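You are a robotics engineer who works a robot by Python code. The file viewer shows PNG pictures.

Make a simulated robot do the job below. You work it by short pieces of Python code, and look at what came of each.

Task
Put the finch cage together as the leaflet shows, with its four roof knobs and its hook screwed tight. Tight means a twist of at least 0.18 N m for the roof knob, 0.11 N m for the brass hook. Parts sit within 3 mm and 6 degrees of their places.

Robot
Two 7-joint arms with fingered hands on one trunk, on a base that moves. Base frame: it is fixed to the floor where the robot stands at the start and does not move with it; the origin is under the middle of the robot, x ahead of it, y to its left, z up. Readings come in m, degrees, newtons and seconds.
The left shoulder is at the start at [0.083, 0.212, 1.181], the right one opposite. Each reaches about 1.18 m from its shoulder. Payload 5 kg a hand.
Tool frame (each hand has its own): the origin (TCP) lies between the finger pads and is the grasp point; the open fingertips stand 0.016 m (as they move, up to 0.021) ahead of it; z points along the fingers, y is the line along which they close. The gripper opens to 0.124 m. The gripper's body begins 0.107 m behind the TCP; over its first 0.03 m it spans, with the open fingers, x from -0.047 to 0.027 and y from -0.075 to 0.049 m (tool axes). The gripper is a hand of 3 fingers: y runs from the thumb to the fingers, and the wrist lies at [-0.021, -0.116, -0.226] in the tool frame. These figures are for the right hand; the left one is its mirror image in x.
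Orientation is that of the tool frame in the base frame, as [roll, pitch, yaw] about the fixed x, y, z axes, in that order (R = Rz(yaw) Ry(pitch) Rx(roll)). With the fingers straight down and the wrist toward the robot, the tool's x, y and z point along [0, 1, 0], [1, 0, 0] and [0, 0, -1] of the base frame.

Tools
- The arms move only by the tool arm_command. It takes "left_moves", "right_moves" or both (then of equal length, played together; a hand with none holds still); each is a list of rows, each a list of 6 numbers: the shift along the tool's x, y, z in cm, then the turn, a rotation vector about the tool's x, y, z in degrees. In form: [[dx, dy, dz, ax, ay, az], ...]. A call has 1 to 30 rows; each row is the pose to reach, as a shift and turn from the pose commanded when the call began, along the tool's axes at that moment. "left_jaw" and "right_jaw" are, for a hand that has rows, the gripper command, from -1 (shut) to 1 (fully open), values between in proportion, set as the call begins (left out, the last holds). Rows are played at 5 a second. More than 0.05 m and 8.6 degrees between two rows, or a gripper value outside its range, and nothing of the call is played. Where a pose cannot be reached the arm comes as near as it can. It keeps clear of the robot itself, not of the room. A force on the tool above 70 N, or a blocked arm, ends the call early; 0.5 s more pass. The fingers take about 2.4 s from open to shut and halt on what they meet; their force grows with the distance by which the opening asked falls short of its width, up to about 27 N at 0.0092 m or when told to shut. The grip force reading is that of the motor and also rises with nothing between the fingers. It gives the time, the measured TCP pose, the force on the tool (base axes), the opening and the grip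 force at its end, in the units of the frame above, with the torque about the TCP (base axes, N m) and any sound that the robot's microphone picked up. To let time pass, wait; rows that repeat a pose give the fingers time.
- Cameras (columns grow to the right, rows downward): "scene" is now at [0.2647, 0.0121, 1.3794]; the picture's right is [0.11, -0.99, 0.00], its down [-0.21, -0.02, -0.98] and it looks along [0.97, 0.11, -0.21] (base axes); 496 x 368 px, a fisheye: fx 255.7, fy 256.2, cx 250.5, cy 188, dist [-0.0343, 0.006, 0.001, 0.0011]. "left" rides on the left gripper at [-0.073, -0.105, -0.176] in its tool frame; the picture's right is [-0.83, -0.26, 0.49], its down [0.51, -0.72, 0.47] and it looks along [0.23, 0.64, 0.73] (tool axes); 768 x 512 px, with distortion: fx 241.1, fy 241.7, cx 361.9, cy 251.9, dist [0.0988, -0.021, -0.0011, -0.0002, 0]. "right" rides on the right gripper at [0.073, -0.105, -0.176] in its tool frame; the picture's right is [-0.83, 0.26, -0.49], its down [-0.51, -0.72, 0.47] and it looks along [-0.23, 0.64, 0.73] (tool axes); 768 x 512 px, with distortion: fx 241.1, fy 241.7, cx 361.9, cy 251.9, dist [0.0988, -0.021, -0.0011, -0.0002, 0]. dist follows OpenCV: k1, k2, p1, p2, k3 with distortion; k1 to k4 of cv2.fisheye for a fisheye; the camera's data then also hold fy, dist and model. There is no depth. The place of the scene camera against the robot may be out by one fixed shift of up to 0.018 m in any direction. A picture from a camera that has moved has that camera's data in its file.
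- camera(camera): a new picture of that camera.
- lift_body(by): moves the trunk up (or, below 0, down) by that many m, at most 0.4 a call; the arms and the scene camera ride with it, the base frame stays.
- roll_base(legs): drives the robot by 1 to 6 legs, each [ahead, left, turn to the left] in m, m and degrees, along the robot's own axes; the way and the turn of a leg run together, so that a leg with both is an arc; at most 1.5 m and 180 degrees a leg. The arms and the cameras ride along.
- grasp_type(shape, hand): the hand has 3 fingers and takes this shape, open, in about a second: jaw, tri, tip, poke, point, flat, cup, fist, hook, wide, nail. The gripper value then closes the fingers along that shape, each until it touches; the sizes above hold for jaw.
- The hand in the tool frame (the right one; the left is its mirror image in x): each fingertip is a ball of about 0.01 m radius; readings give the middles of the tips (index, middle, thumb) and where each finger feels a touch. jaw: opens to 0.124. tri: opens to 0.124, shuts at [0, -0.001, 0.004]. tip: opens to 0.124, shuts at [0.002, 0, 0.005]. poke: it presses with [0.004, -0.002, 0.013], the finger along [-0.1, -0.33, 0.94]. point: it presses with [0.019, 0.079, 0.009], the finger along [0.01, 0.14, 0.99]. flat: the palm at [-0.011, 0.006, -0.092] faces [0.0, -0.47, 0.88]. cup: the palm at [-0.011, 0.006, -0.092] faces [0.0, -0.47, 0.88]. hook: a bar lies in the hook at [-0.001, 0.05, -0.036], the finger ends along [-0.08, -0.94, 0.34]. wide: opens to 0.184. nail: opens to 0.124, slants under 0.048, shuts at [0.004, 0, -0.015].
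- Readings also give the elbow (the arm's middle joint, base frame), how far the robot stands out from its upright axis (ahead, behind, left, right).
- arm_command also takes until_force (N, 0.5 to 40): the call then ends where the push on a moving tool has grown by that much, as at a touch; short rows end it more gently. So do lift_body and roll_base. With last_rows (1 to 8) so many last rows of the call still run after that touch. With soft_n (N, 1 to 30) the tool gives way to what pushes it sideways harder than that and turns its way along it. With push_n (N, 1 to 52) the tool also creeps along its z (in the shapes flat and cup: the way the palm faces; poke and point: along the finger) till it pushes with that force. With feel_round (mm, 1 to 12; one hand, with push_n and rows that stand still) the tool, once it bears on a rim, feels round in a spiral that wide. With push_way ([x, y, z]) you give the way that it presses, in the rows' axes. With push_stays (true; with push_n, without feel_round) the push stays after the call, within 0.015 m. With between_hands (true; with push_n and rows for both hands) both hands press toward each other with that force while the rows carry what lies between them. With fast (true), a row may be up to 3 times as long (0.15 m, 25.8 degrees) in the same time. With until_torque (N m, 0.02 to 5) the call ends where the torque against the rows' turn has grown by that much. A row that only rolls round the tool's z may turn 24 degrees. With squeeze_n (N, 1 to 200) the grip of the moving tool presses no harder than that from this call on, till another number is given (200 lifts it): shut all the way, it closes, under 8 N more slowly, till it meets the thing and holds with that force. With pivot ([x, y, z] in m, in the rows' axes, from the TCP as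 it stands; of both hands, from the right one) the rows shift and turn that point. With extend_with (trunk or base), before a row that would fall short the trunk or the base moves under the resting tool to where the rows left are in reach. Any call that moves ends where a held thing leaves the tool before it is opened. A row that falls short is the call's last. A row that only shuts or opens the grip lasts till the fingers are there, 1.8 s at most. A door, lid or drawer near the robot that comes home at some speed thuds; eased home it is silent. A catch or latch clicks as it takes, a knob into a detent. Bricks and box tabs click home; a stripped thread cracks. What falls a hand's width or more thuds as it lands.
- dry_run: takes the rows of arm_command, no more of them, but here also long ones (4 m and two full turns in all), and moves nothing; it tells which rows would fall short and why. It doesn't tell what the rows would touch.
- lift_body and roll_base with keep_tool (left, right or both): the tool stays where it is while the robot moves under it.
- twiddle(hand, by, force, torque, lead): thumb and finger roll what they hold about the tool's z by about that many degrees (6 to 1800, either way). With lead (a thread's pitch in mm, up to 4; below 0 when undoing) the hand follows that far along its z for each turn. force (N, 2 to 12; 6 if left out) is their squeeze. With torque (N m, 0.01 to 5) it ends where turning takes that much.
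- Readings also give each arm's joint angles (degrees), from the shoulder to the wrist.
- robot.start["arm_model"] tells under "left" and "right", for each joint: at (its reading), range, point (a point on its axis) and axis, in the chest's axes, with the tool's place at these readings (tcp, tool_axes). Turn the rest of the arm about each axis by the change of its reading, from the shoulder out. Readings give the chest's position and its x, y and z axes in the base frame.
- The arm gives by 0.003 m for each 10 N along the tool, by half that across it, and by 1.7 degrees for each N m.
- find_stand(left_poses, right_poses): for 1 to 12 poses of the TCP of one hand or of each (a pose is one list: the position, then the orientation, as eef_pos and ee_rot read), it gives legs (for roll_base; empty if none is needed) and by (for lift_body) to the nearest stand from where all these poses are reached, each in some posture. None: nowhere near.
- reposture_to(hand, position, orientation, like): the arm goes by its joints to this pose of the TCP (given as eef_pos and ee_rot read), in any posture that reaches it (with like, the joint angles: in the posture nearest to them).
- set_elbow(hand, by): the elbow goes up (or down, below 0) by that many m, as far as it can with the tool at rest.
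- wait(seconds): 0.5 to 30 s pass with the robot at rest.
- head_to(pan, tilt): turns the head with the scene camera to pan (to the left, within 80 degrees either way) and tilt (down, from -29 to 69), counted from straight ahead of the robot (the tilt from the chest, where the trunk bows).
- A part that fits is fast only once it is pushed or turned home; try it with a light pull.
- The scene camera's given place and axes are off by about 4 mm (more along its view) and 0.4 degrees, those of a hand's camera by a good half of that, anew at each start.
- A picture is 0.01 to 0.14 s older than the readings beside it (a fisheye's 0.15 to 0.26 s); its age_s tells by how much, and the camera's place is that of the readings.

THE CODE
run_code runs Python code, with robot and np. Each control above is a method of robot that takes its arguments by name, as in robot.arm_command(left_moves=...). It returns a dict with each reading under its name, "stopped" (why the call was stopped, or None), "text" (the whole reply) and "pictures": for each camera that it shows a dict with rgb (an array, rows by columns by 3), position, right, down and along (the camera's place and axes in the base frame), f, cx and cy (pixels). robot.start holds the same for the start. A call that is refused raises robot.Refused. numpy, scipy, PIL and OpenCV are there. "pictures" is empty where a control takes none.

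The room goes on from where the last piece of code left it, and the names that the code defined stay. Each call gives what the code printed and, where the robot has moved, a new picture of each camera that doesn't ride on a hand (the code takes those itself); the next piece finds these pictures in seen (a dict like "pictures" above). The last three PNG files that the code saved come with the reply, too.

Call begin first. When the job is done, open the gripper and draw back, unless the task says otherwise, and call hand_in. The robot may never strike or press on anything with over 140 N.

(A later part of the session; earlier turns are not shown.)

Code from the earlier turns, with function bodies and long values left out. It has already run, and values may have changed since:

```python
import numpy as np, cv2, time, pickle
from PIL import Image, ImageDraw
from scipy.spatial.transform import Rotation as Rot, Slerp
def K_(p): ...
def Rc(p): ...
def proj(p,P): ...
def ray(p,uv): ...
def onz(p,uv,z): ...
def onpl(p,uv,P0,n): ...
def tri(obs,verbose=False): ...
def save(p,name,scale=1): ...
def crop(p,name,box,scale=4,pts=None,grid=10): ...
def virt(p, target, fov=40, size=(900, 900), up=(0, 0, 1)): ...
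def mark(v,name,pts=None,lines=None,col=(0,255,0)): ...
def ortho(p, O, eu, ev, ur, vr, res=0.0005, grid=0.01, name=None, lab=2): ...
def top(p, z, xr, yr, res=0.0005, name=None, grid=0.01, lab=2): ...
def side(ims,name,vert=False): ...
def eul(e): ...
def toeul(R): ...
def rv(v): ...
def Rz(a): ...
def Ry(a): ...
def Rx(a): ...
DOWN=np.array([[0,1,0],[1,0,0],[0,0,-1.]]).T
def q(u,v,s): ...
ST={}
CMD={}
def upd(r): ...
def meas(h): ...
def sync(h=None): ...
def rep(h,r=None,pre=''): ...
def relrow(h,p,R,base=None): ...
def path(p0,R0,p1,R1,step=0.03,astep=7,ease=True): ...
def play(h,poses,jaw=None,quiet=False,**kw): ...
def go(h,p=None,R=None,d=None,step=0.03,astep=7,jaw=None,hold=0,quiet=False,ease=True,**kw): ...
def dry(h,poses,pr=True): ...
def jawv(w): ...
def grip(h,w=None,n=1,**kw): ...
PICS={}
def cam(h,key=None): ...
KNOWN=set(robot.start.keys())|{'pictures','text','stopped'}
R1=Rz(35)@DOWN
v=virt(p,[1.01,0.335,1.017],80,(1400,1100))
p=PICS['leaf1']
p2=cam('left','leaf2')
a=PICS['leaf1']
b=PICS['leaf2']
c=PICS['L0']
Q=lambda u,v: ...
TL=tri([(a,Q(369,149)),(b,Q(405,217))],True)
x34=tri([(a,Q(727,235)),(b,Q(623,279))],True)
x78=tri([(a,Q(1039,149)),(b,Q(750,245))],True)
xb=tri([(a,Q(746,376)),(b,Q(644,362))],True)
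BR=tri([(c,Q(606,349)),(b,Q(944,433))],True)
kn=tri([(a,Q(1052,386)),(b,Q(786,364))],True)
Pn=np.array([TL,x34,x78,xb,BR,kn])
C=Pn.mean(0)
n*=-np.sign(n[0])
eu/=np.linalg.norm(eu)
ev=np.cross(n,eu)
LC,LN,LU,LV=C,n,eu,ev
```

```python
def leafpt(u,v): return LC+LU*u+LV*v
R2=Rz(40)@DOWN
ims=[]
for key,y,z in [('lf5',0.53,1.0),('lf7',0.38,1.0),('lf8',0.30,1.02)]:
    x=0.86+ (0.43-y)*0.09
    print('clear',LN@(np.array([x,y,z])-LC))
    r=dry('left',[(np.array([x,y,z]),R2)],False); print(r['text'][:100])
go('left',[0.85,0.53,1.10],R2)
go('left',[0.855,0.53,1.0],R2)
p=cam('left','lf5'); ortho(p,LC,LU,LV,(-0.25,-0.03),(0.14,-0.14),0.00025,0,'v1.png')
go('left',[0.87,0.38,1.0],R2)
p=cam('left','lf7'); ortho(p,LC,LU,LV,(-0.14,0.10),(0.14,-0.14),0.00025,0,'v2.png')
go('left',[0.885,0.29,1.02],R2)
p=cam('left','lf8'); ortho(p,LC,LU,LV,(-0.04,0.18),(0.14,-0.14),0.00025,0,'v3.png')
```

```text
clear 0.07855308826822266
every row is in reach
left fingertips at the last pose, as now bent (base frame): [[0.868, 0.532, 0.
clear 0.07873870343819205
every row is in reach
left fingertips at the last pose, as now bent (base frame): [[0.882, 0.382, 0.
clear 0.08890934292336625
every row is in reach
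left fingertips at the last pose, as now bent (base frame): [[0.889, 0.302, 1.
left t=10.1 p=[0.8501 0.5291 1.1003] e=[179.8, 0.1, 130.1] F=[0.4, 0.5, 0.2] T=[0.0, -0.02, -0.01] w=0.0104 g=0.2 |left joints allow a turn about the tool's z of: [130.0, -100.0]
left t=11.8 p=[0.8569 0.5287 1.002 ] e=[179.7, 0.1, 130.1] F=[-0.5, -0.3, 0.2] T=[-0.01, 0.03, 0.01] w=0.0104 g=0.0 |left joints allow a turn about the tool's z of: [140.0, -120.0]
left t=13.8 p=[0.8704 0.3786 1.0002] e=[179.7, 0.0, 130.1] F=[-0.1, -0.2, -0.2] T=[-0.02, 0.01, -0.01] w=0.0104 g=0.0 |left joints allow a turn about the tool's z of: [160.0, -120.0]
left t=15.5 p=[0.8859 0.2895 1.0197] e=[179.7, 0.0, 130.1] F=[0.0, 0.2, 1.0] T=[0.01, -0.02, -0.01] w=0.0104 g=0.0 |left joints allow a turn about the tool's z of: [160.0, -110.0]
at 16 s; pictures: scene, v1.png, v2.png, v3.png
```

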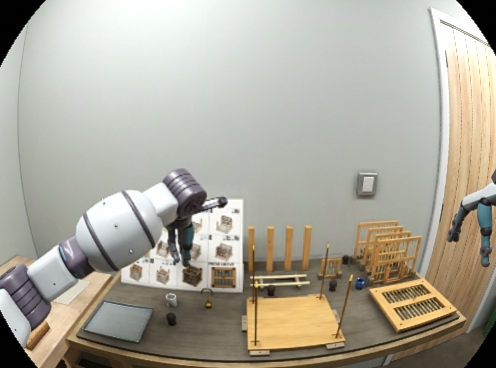

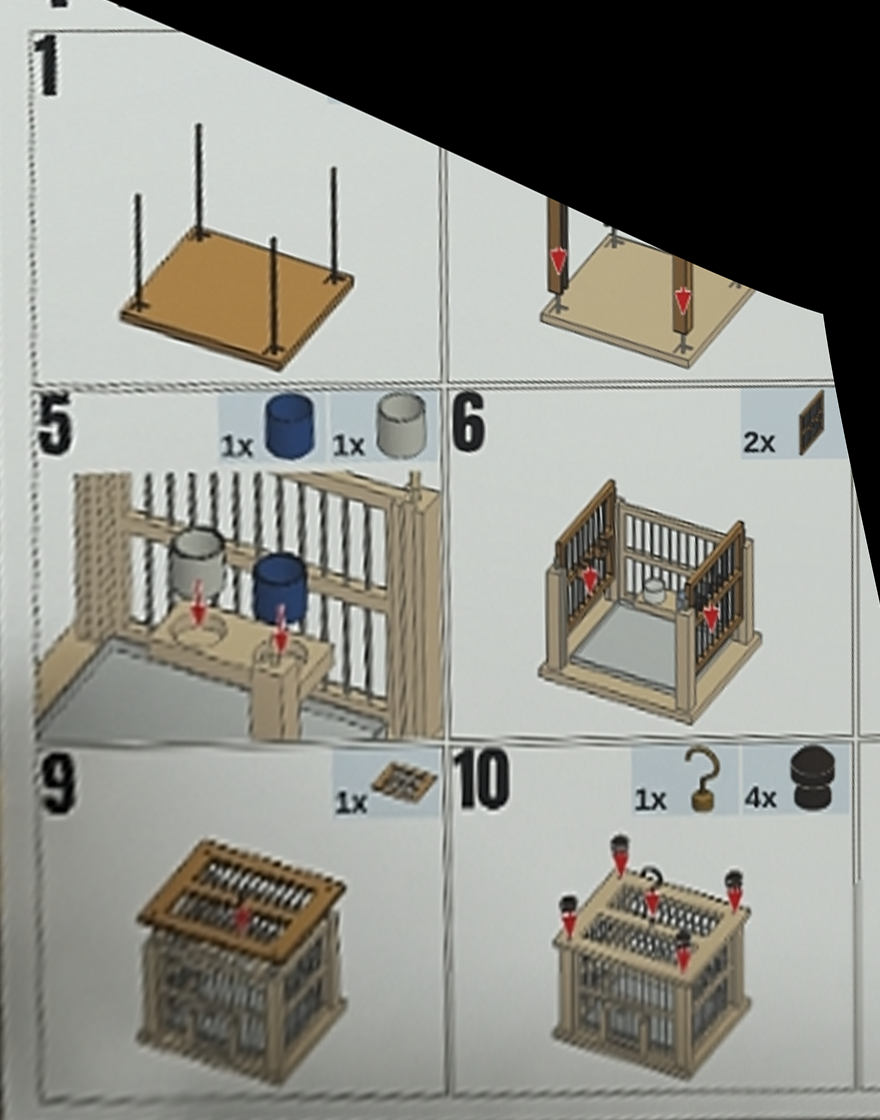

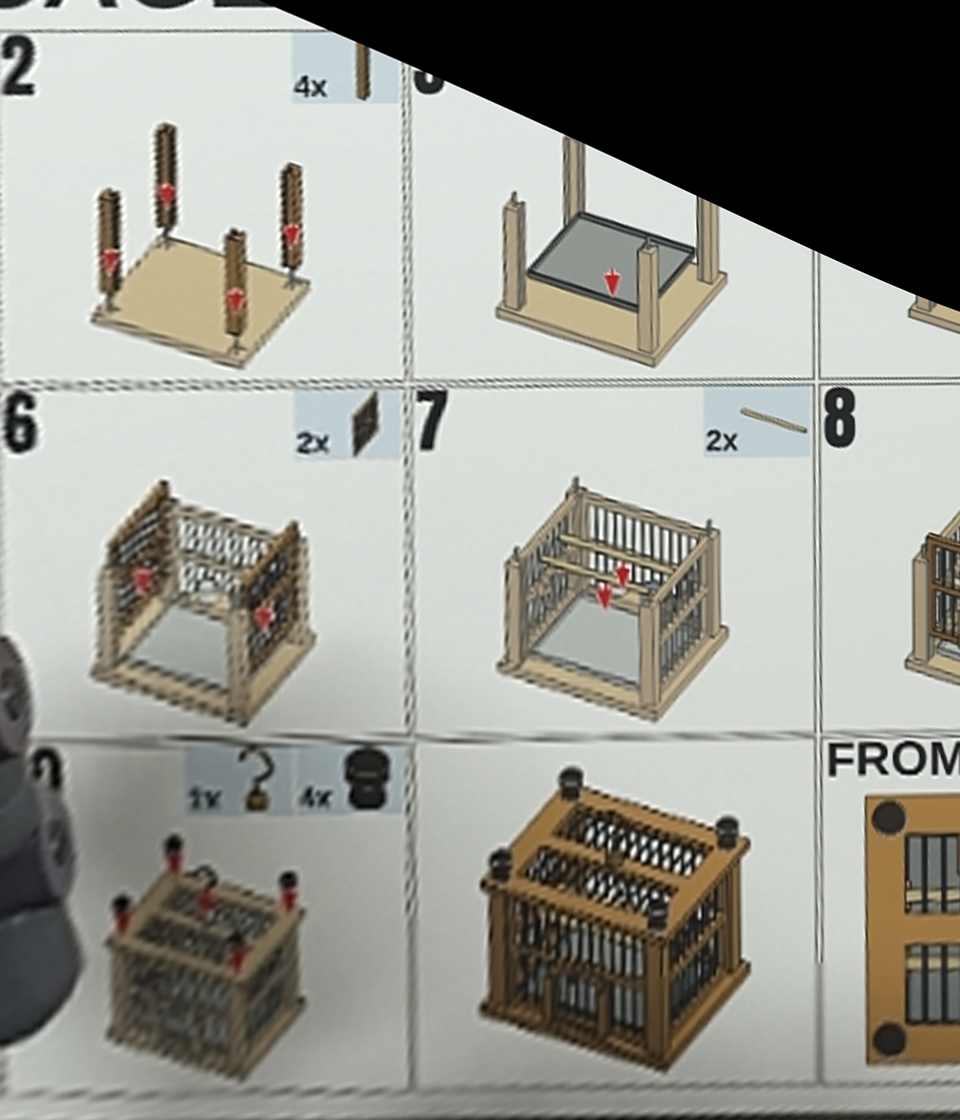

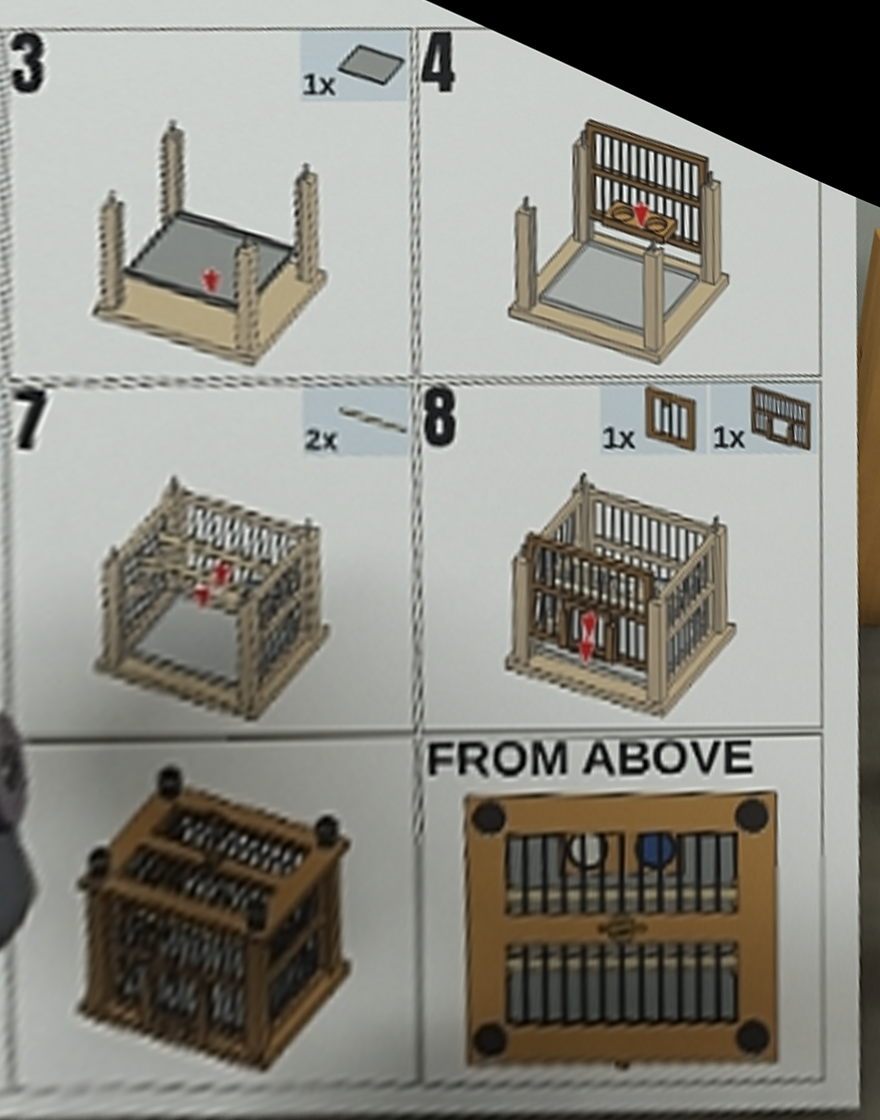

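```python
go('left',[0.85,0.29,1.16],R2,quiet=True)
go('left',[0.80,0.12,1.16],Rz(7)@DOWN)
p=cam('left','a1'); save(p,'v1.png',1.5)
go('left',[0.96,0.07,1.14],Rz(7)@DOWN)
p=cam('left','a2'); save(p,'v2.png',1.5)
go('left',[0.99,-0.05,1.13],Rz(7)@DOWN)
p=cam('left','a3'); save(p,'v3.png',1.5)
```

```text
left t=19.4 p=[0.7992 0.1178 1.1604] e=[179.7, -0.2, 97.1] F=[0.3, -0.1, 0.3] T=[-0.01, 0.0, -0.01] w=0.0104 g=0.0 |left joints allow a turn about the tool's z of: [180.0, -140.0]
left t=21.3 p=[0.9586 0.0704 1.1394] e=[-179.8, -0.1, 97.1] F=[0.3, -0.9, 0.6] T=[-0.02, -0.02, 0.0] w=0.0105 g=0.0 |left joints allow a turn about the tool's z of: [100.0, -80.0]
left t=23.2 p=[ 0.9906 -0.0516  1.1303] e=[-179.9, -0.1, 97.1] F=[-1.0, 0.6, 0.1] T=[-0.02, 0.0, 0.04] w=0.0105 g=0.0 |left joints allow a turn about the tool's z of: [70.0, -50.0]
at 23 s; pictures: scene, v1.png, v2.png, v3.png
```

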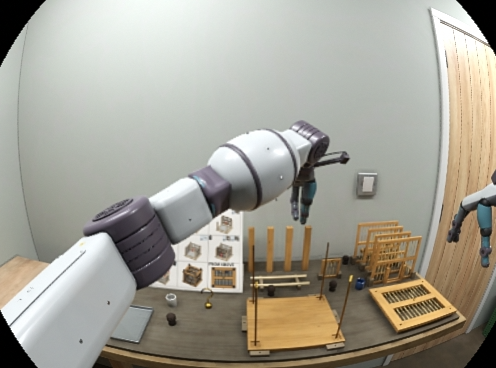

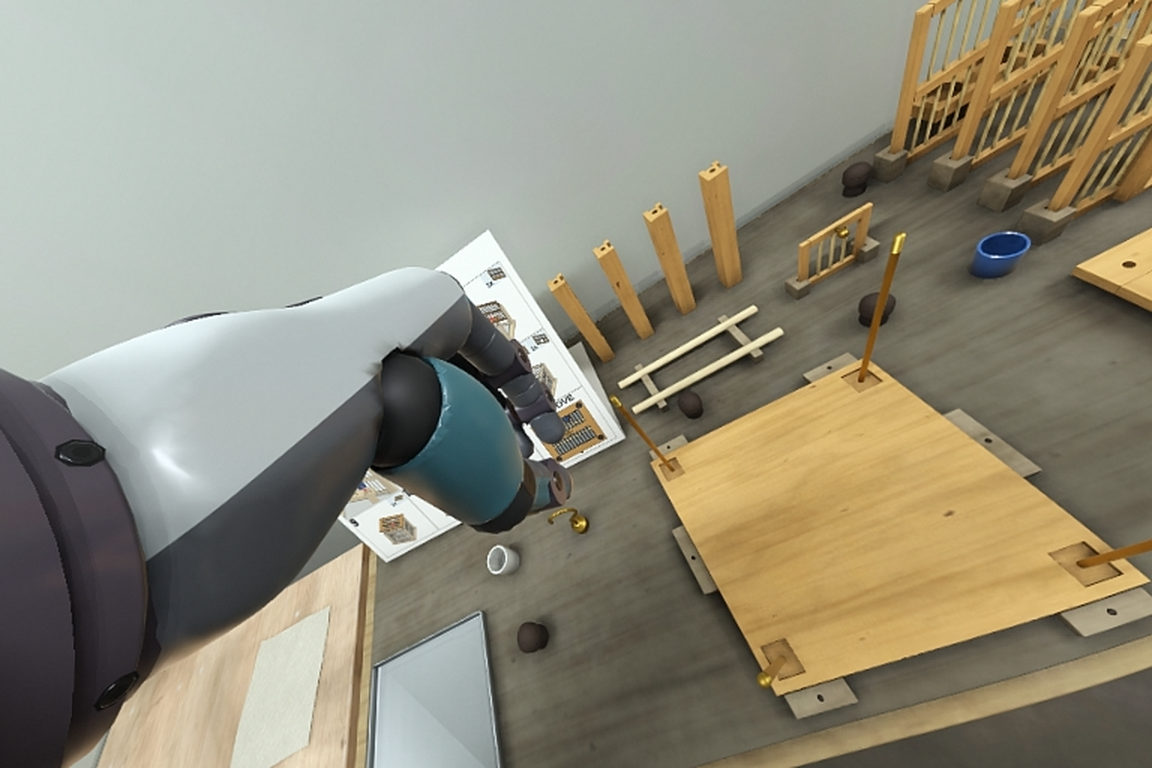

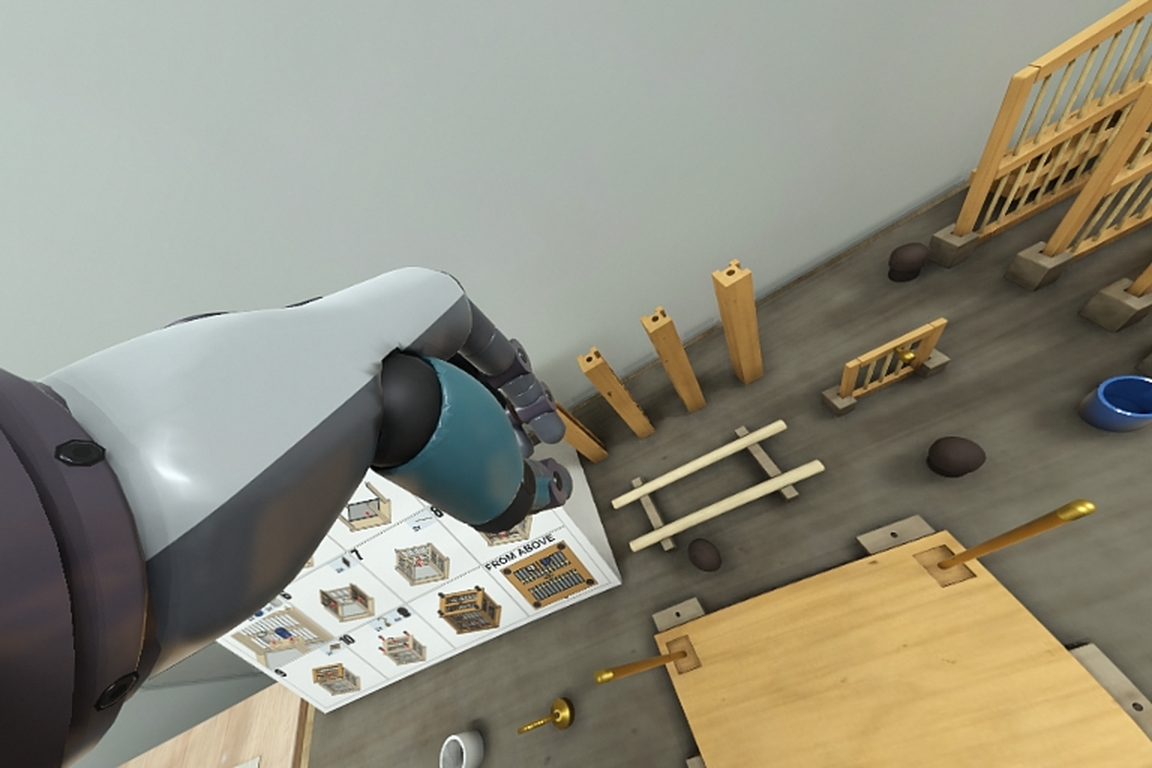

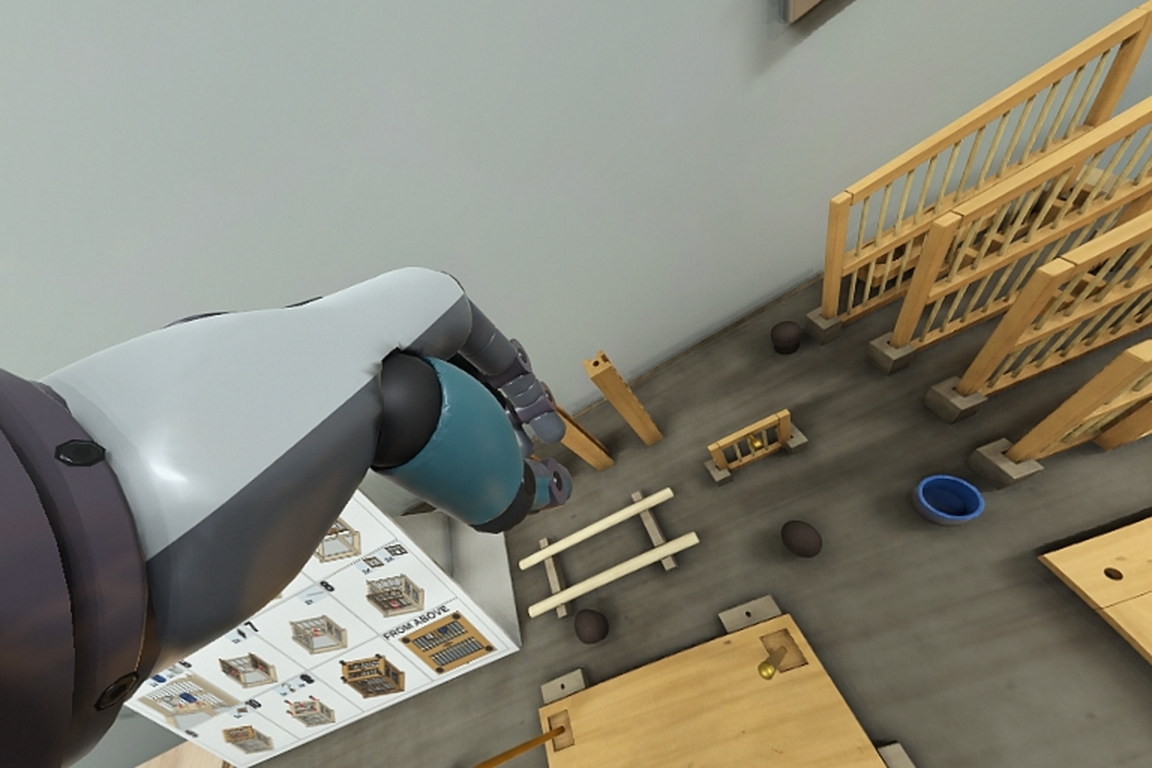

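```python
a1,a2,a3=PICS['a1'],PICS['a2'],PICS['a3']; lf2=PICS['leaf2']
print(ST['left_elbow'],ST['left_joint angles'],ST['chest position'],ST['robot x, y, heading'])
P={}
P['p4']=tri([(a1,Q(713,171)),(a2,Q(732,273)),(a3,Q(597,363)),(c,Q(660,92))],True)
P['p3']=tri([(a1,Q(655,211)),(a2,Q(656,318)),(c,Q(615,132))],True)
P['p2']=tri([(a1,Q(604,248)),(a2,Q(590,358)),(c,Q(574,170))],True)
P['p1']=tri([(a1,Q(558,281)),(lf2,Q(1024,100)),(c,Q(534,205))],True)
P['BRt']=tri([(a1,Q(899,237)),(a2,Q(1086,508)),(a3,Q(766,670)),(c,Q(806,82))],True)
P['BLt']=tri([(a1,Q(615,400)),(a2,Q(601,677)),(c,Q(595,257))],True)
P['FLt']=tri([(a1,Q(765,681)),(c,Q(726,377))],True)
P['BRf']=tri([(a1,Q(862,379)),(a2,Q(944,566)),(c,Q(797,256))],True)
P['FRf']=tri([(a1,Q(1083,564)),(c,Q(972,340))],True)
P['BLf']=tri([(a1,Q(673,469)),(a2,Q(684,654)),(c,Q(650,360)),(lf2,Q(1056,523))],True)
ims=[top(a2,P['p4'][2],(1.0,1.12),(-0.12,0.14),0.00025),top(a1,P['p4'][2],(1.0,1.12),(-0.12,0.14),0.00025)]
side(ims,'v1.png',True)
crop(a3,'v2.png',(540,0,768,340),4)
```

```text
[0.5612, 0.2368, 1.2232] [124.9, 7.2, -70.9, 54.9, 52.3, -85.0, 50.5] [0.0662, -0.0006, 1.1908] [-0.0013, 0.002, 0.2]
[ 1.0887 -0.087   1.059 ] [[0.5, -0.0], [0.2, 0.2], [0.5, 0.0], [-0.9, 0.0]]
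[ 1.0817 -0.0224  1.059 ] [[0.6, 0.2], [0.6, -0.1], [-0.9, 0.1]]
[1.0733 0.0423 1.0585] [[0.3, 0.1], [1.3, 0.1], [-1.2, -0.0]]
[1.065  0.1062 1.0585] [[0.2, -0.2], [-1.0, 1.7], [-0.3, -0.4]]
[ 0.8853 -0.118   1.0899] [[1.5, 0.3], [-0.0, 0.3], [-0.1, -0.7], [-1.0, 0.0]]
[0.859  0.0814 1.0886] [[-0.7, -0.4], [2.0, 0.8], [-0.5, 0.2]]
[0.6898 0.0585 1.0897] [[-0.0, -0.0], [0.0, -0.0]]
[ 0.8857 -0.118   0.9016] [[-0.1, 0.6], [0.3, -0.4], [-0.1, -0.3]]
[ 0.7165 -0.141   0.8997] [[0.4, 0.1], [-0.3, 0.1]]
[0.8593 0.081  0.9031] [[-0.5, -0.1], [0.8, 0.1], [-0.0, -0.3], [-0.7, 0.4]]
at 23 s; pictures: v1.png, v2.png
```

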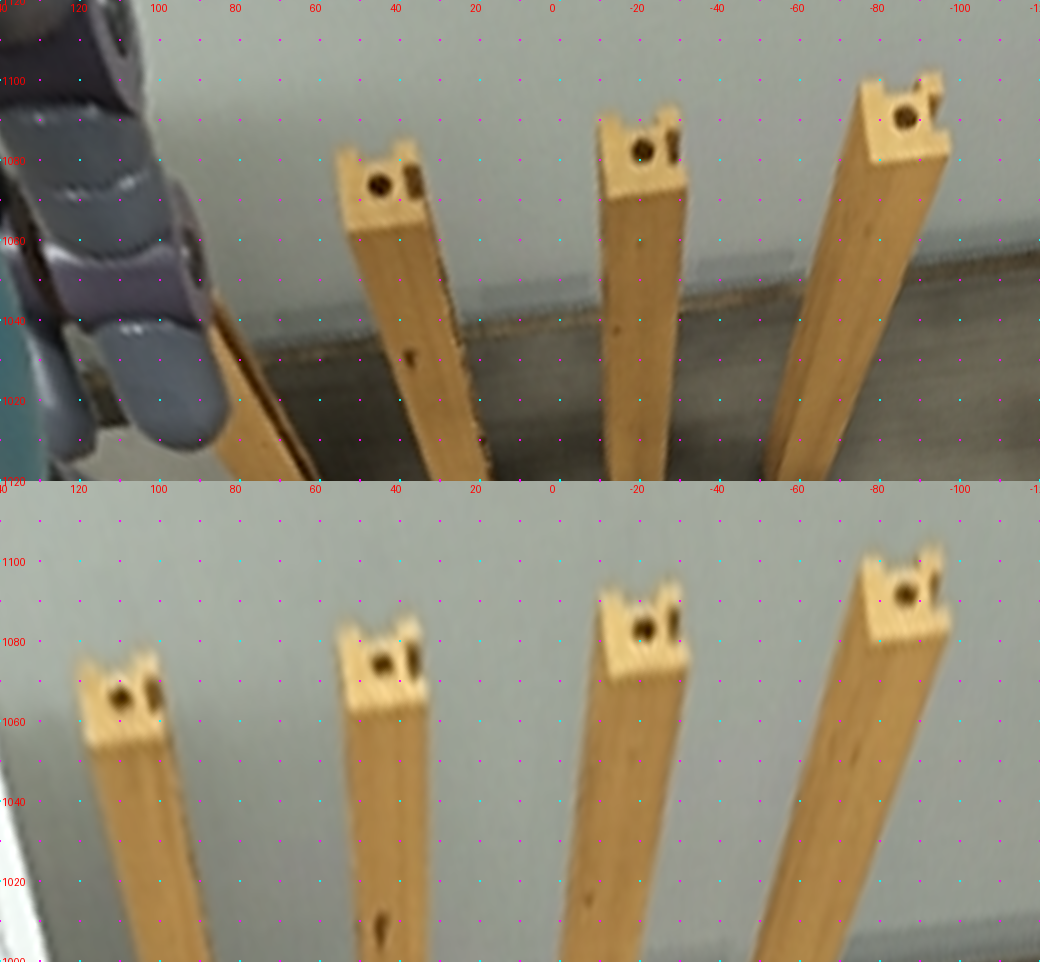

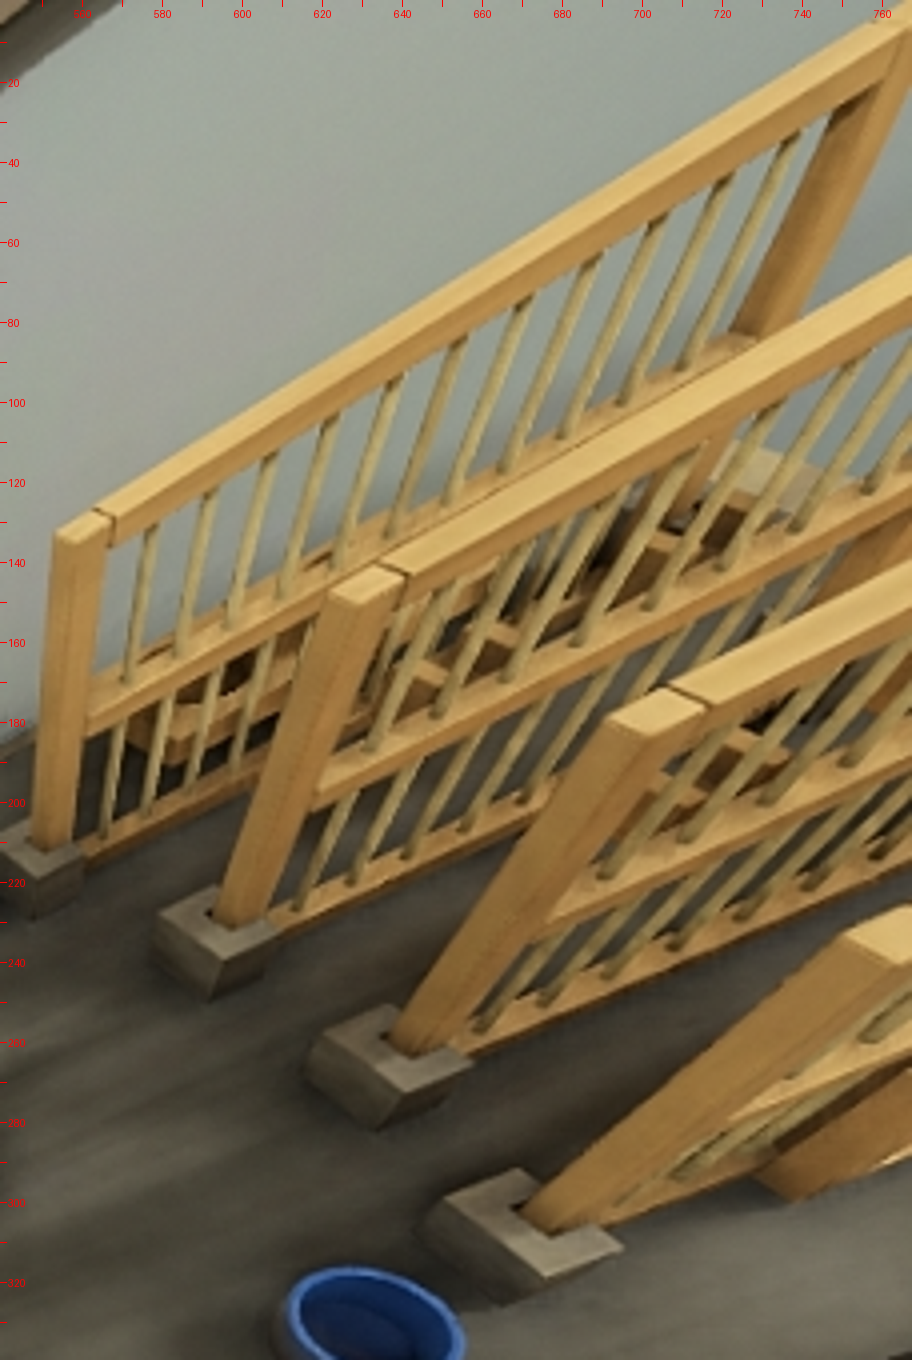

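```python
go('left',[0.85,0.05,1.2],quiet=True)
go('left',[0.66,0.22,1.2],DOWN)
r=upd(robot.lift_body(by=0.12)); print(r['text']); sync()
r=upd(robot.head_to(pan=0,tilt=60)); 
p=cam('scene'); save(p,'v1.png',2)
```

```text
left t=28.1 p=[0.6589 0.2199 1.201 ] e=[180.0, 0.0, 90.0] F=[0.4, -0.1, 0.1] T=[0.02, -0.02, -0.02] w=0.0105 g=0.0 |left joints allow a turn about the tool's z of: [210.0, -120.0]
time: 30.2
left_eef_pos: [0.6616, 0.2188, 1.3178]
left_ee_rot: [-179.9, 0.2, 90.0]
left_wrist_force: [0.5, 0.0, 0.2]
left_ft_torque: [0.0, 0.03, 0.0]
left_gripper_width: 0.0105
left_grip_force: 0.1
left_shape: jaw
left_fingertips: [[-0.009, 0.0148, 0.0051], [0.0152, 0.0152, 0.0051], [0.0003, -0.0177, 0.0041]]
left_joint angles: [97.5, 46.5, -40.3, 116.2, 63.8, -110.5, 50.4]
left_elbow: [0.3958, 0.5442, 1.2552]
right_eef_pos: [0.6976, -0.4401, 1.2663]
right_ee_rot: [-179.9, -0.1, 90.1]
right_wrist_force: [-0.6, 0.6, -0.1]
right_ft_torque: [0.01, 0.01, 0.0]
right_gripper_width: 0.1239
right_grip_force: 0.1
right_shape: jaw
right_fingertips: [[0.0092, 0.0708, 0.0048], [-0.0163, 0.0716, 0.0045], [-0.0006, -0.0716, 0.0023]]
right_joint angles: [-1.3, 118.0, 26.2, 105.7, 96.0, -52.4, 33.5]
right_elbow: [0.1693, -0.6269, 1.515]
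trunk travel left (down, up): [-0.495, 0.068]
robot x, y, heading: [-0.0012, 0.002, 0.2]
stands out: [0.793, 0.26, 0.638, 0.72]
chest position: [0.0333, 0.0005, 1.3147]
chest axes: [[0.9369, 0.0001, -0.3495], [-0.0001, 1.0, 0.0], [0.3495, 0.0, 0.9369]]
head pan, tilt: [6.2, 12.3]
at 32 s; pictures: scene, v1.png
```

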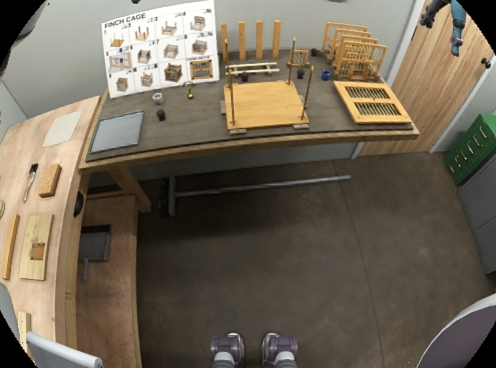

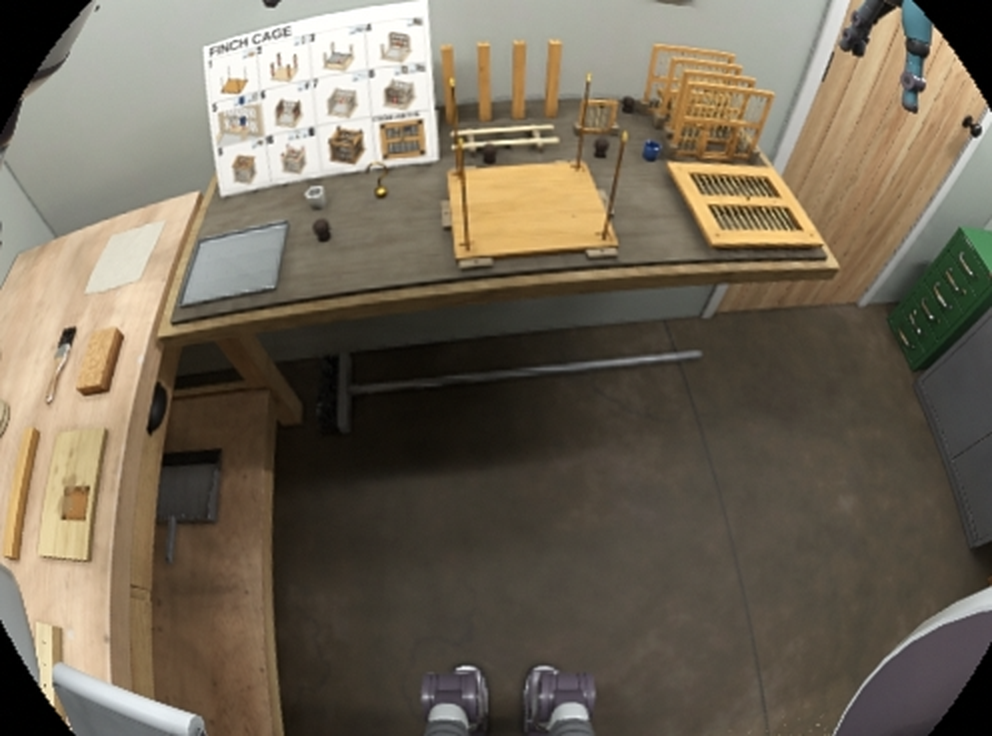

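```python
go('right',[0.60,-0.38,1.27],DOWN,jaw=-0.8)
go('left',[0.60,0.25,1.28],DOWN)
r=upd(robot.roll_base(legs=[[0.24,-0.04,7.3]])); print(r['text']); sync()
r=upd(robot.head_to(pan=0,tilt=35)); 
p=cam('scene'); save(p,'v1.png',2)
```

```text
right t=33.4 p=[ 0.5975 -0.3802  1.2696] e=[179.8, 0.0, 90.0] F=[0.4, -2.3, -0.1] T=[-0.04, 0.0, -0.01] w=0.0318 g=0.0 |right joints allow a turn about the tool's z of: [140.0, -200.0]
left t=34.9 p=[0.5982 0.2517 1.2814] e=[179.9, -0.1, 90.1] F=[-1.0, 0.0, -0.8] T=[-0.02, -0.02, 0.03] w=0.0105 g=0.0 |left joints allow a turn about the tool's z of: [220.0, -130.0]
time: 37.4
left_eef_pos: [0.8024, 0.296, 1.2823]
left_ee_rot: [179.9, 0.0, 97.2]
left_wrist_force: [0.1, -0.4, 0.0]
left_ft_torque: [0.01, 0.01, 0.04]
left_gripper_width: 0.0105
left_grip_force: 0.1
left_shape: jaw
left_fingertips: [[-0.009, 0.0148, 0.0051], [0.0152, 0.0152, 0.0051], [0.0003, -0.0177, 0.0041]]
left_joint angles: [99.8, 60.1, -47.8, 126.7, 71.5, -101.9, 56.2]
left_elbow: [0.4767, 0.6227, 1.282]
right_eef_pos: [0.8814, -0.3278, 1.2719]
right_ee_rot: [180.0, 0.0, 97.2]
right_wrist_force: [-0.4, -0.2, -0.3]
right_ft_torque: [0.02, -0.02, -0.02]
right_gripper_width: 0.0126
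right_grip_force: 0.1
right_shape: jaw
right_fingertips: [[0.0087, 0.016, 0.005], [-0.0154, 0.0157, 0.004], [-0.0007, -0.0168, 0.0043]]
right_joint angles: [11.5, 112.5, 22.2, 122.3, 89.9, -60.0, 45.3]
right_elbow: [0.4361, -0.654, 1.4955]
trunk travel left (down, up): [-0.494, 0.069]
robot x, y, heading: [0.2398, -0.0262, 7.0]
stands out: [0.666, 0.26, 0.705, 0.744]
chest position: [0.2728, -0.0207, 1.3136]
chest axes: [[0.93, 0.1158, -0.3487], [-0.1235, 0.9923, 0.0], [0.3461, 0.043, 0.9372]]
head pan, tilt: [0.0, 59.9]
at 39 s; pictures: scene, v1.png
```

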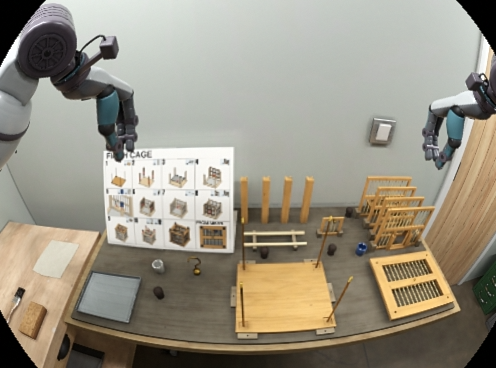

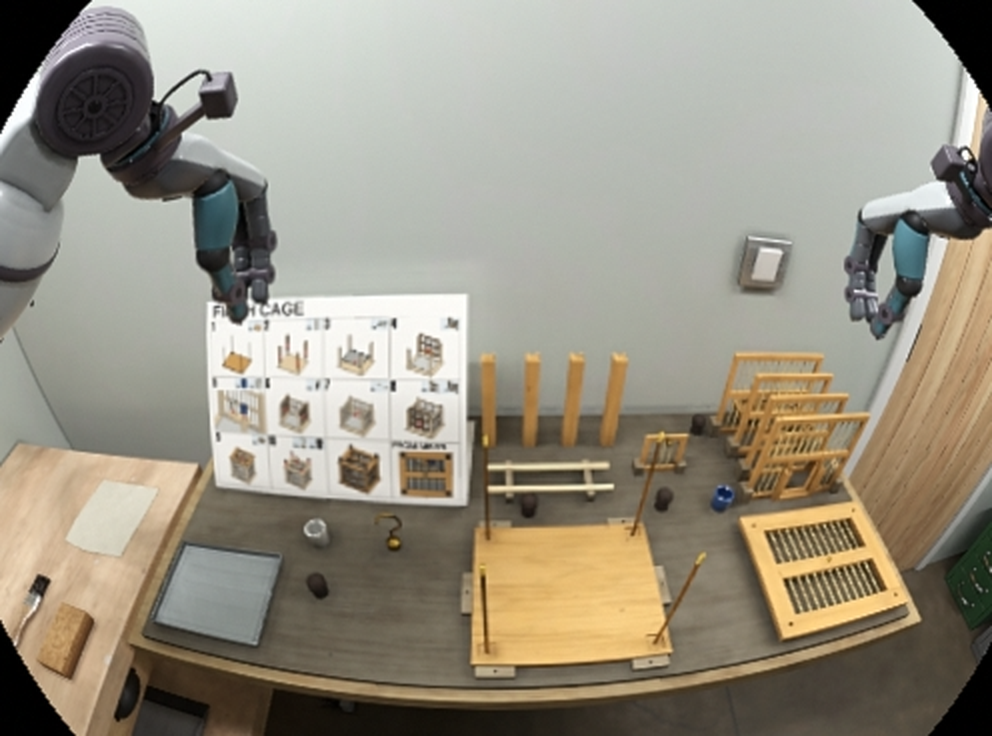

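```python
lib3 = r'''
W0=np.array([0.7877,-0.0298,0.]); WR=Rz(7.6)
def toW(p): return (np.array(p,float)-W0)@WR
def toB(p): return np.array(p,float)@WR.T+W0
def meas(h): return toW(ST[h+'_eef_pos']), WR.T@eul(ST[h+'_ee_rot'])
def force(h): return np.array(ST[h+'_wrist_force'])@WR
def torque(h): return np.array(ST[h+'_ft_torque'])@WR
def ypr(R):
    # tilt-x, tilt-y, yaw relative to DOWN
    return Rot.from_matrix(R@DOWN.T).as_euler('xyz',degrees=True)
def ori(yaw=0,pitch=0,roll=0): return Rz(yaw)@Ry(-pitch)@Rx(roll)@DOWN
def rep(h,r=None,pre=''):
    p,R=meas(h)
    s=f"{pre}{h[0].upper()} t={ST['time']:.0f} p={np.round(p,4)} o={np.round(ypr(R),1)} F={np.round(force(h),1)} T={np.round(torque(h),2)} w={ST[h+'_gripper_width']} g={ST[h+'_grip_force']} elb={np.round(toW(ST[h+'_elbow']),2)}"
    if r is not None:
        if r.get('stopped'): s+=' STOP:'+str(r['stopped'])
        for k in r:
            if k not in KNOWN and not k.startswith('right' if h=='left' else 'left') and 'joints allow' not in k: s+=f' |{k}: {r[k]}'
    print(s)
HE={'left':np.zeros(6),'right':np.zeros(6),'scene':np.zeros(6)}
def applyHE(p,x=None):
    x=HE[p['cam']] if x is None else x
    o,R=p['raw']
    R2=R@Rot.from_rotvec(x[3:6]).as_matrix()
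    p['position']=o+R@x[:3]; p['right'],p['down'],p['along']=R2.T
    return p
def conv(p,h):
    p=dict(p); p['raw']=(toW(p['position']),WR.T@Rc(p)); p['cam']=h
    return applyHE(p)
def wait(s=0.5): return upd(robot.wait(seconds=s))
def cam(h,key=None,settle=True):
    if settle: wait(0.5)
    r=robot.camera(camera=h); p=conv(r['pictures'][h],h)
    p['tools']={k:meas(k) for k in ('left','right')}
    if h!='scene': p['tool']=meas(h); p['cmd']=CMD[h]
    if key: PICS[key]=p
    return p
def repost(h,p,R,like=None):
    kw={} if like is None else dict(like=like)
    r=upd(robot.reposture_to(hand=h,position=[float(v) for v in toB(p)],orientation=[float(v) for v in toeul(WR@R)],**kw)); wait(); sync(h); rep(h,r); return r
def shape(h,s):
    r=upd(robot.grasp_type(shape=s,hand=h)); rep(h,r); return r
def tips(h):
    p,R=meas(h); return p+np.array(ST[h+'_fingertips'])@R.T
'''
open('lib3.py','w').write(lib3); exec(lib3)
for k in list(PICS): 
    PICS[k]=conv(PICS[k],{'R0':'right','S0':'scene'}.get(k,'left'))
PW={k:toW(v) for k,v in P.items()}; print(PW)
LC,LN,LU,LV=toW(LC),LN@WR,LU@WR,LV@WR; print(LC,LN)
wait(); sync(); rep('left'); rep('right')
poses=[((0.05,0.22,1.17),ori(0)),((0.0,0.12,1.15),ori(45)),((0.10,0.05,1.15),ori(85)),((0.05,0.10,1.15),ori(0,25)),((0.10,0.12,1.15),ori(-45)),((0.08,0.0,1.15),ori(-90)),((0.0,0.05,1.15),ori(-130)),((0.0,0.2,1.15),ori(-40,30)),((-0.05,0.3,1.12),ori(20,30,0))]
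dry('left',[(np.array(p),R) for p,R in poses])
```

```text
{'p4': array([ 0.2908, -0.0965,  1.059 ]), 'p3': array([ 0.2924, -0.0315,  1.059 ]), 'p2': array([0.2926, 0.0337, 1.0585]), 'p1': array([0.2928, 0.0982, 1.0585]), 'BRt': array([ 0.085 , -0.1003,  1.0899]), 'BLt': array([0.0854, 0.1008, 1.0886]), 'FLt': array([-0.0853,  0.1005,  1.0897]), 'BRf': array([ 0.0855, -0.1003,  0.9016]), 'FRf': array([-0.0853, -0.1008,  0.8997]), 'BLf': array([0.0857, 0.1003, 0.9031])}
[0.2267 0.3031 1.0155] [-0.8632  0.0358  0.5036]
L t=39 p=[0.0578 0.3211 1.2821] o=[-0.  -0.1 -0.4] F=[1.7 0.4 0.1] T=[-0.   -0.02  0.  ] w=0.0105 g=0.1 elb=[-0.22  0.69  1.28]
R t=39 p=[ 0.0536 -0.3077  1.2717] o=[ 0.  -0.  -0.4] F=[-0.9  1.   0. ] T=[ 0.01 -0.04 -0.01] w=0.0126 g=0.0 elb=[-0.43 -0.57  1.5 ]
left hand would fall short: row 8, 9 (row 8: joint 4 at its end (1 is at the shoulder); short by 0.005 m and 4.0 degrees; the last pose is in reach with the trunk moved by -0.4 m; with extend_with the robot looks for a place from which the rows are in reach)
left fingertips at the last pose, as now bent (base frame): [[0.717, 0.261, 1.123], [0.706, 0.283, 1.123], [0.687, 0.256, 1.108]]
at 39 s; pictures: scene
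```

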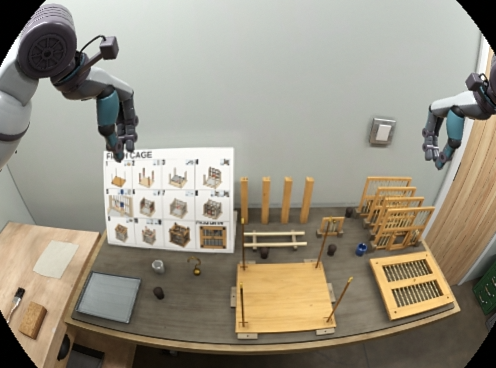

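```python
ims=[]
for i,(p_,R_) in enumerate(poses[:7]):
    go('left',p_,R_,astep=8)
    p=cam('left','cl%d'%i); print('   settled',np.round((meas('left')[0]-CMD['left'][0])*1000,1)); ims.append(Image.fromarray(p['rgb']))
side([side(ims[0:2],None),side(ims[2:4],None)],'v1.png',True)
side([side(ims[4:6],None),side(ims[6:7],None)],'v2.png',True)
```

```text
L t=41 p=[0.0513 0.2205 1.1697] o=[0.2 0.  0.1] F=[-0.4 -0.6 -0.2] T=[-0.01  0.02  0.  ] w=0.0105 g=0.1 elb=[-0.17  0.64  1.23]
   settled [1.2 0.6 0. ]
L t=44 p=[0.0006 0.1208 1.1503] o=[ 0.3 -0.1 45.1] F=[ 0.9  0.1 -0.3] T=[-0.02 -0.01  0.  ] w=0.0105 g=0.0 elb=[-0.07  0.49  1.4 ]
   settled [0.8 0.9 0.8]
L t=46 p=[0.1002 0.0484 1.1498] o=[ 0.1 -0.2 85.1] F=[-0.1 -0.5  0.4] T=[0.03 0.03 0.06] w=0.0105 g=0.1 elb=[-0.05  0.34  1.51]
   settled [ 0.2 -1.4  0. ]
L t=50 p=[0.0508 0.1007 1.1483] o=[  0.1 -25.2   0.1] F=[-0.4  0.3 -0.9] T=[-0.02 -0.04 -0.03] w=0.0105 g=0.0 elb=[-0.12  0.5   1.53]
   settled [ 1.   0.8 -1.8]
L t=53 p=[0.0999 0.1193 1.1489] o=[  0.1   0.2 -44.9] F=[ 0.4 -0.1 -1. ] T=[0.04 0.04 0.03] w=0.0105 g=0.0 elb=[-0.17  0.59  1.48]
   settled [-0.2 -0.4 -1. ]
L t=55 p=[0.0795 0.0004 1.1484] o=[  0.    0.4 -90.1] F=[-0.1 -0.4 -0.5] T=[ 0.05  0.02 -0.01] w=0.0105 g=0.0 elb=[-0.08  0.52  1.42]
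   settled [-0.8  1.5 -1. ]
L t=58 p=[0.0004 0.051  1.1497] o=[   0.     0.2 -130. ] F=[ 0.4  1.  -0.2] T=[0.01 0.06 0.04] w=0.0105 g=0.1 elb=[-0.08  0.53  1.37]
   settled [ 0.5  1.2 -0.4]
at 58 s; pictures: scene, v1.png, v2.png
```

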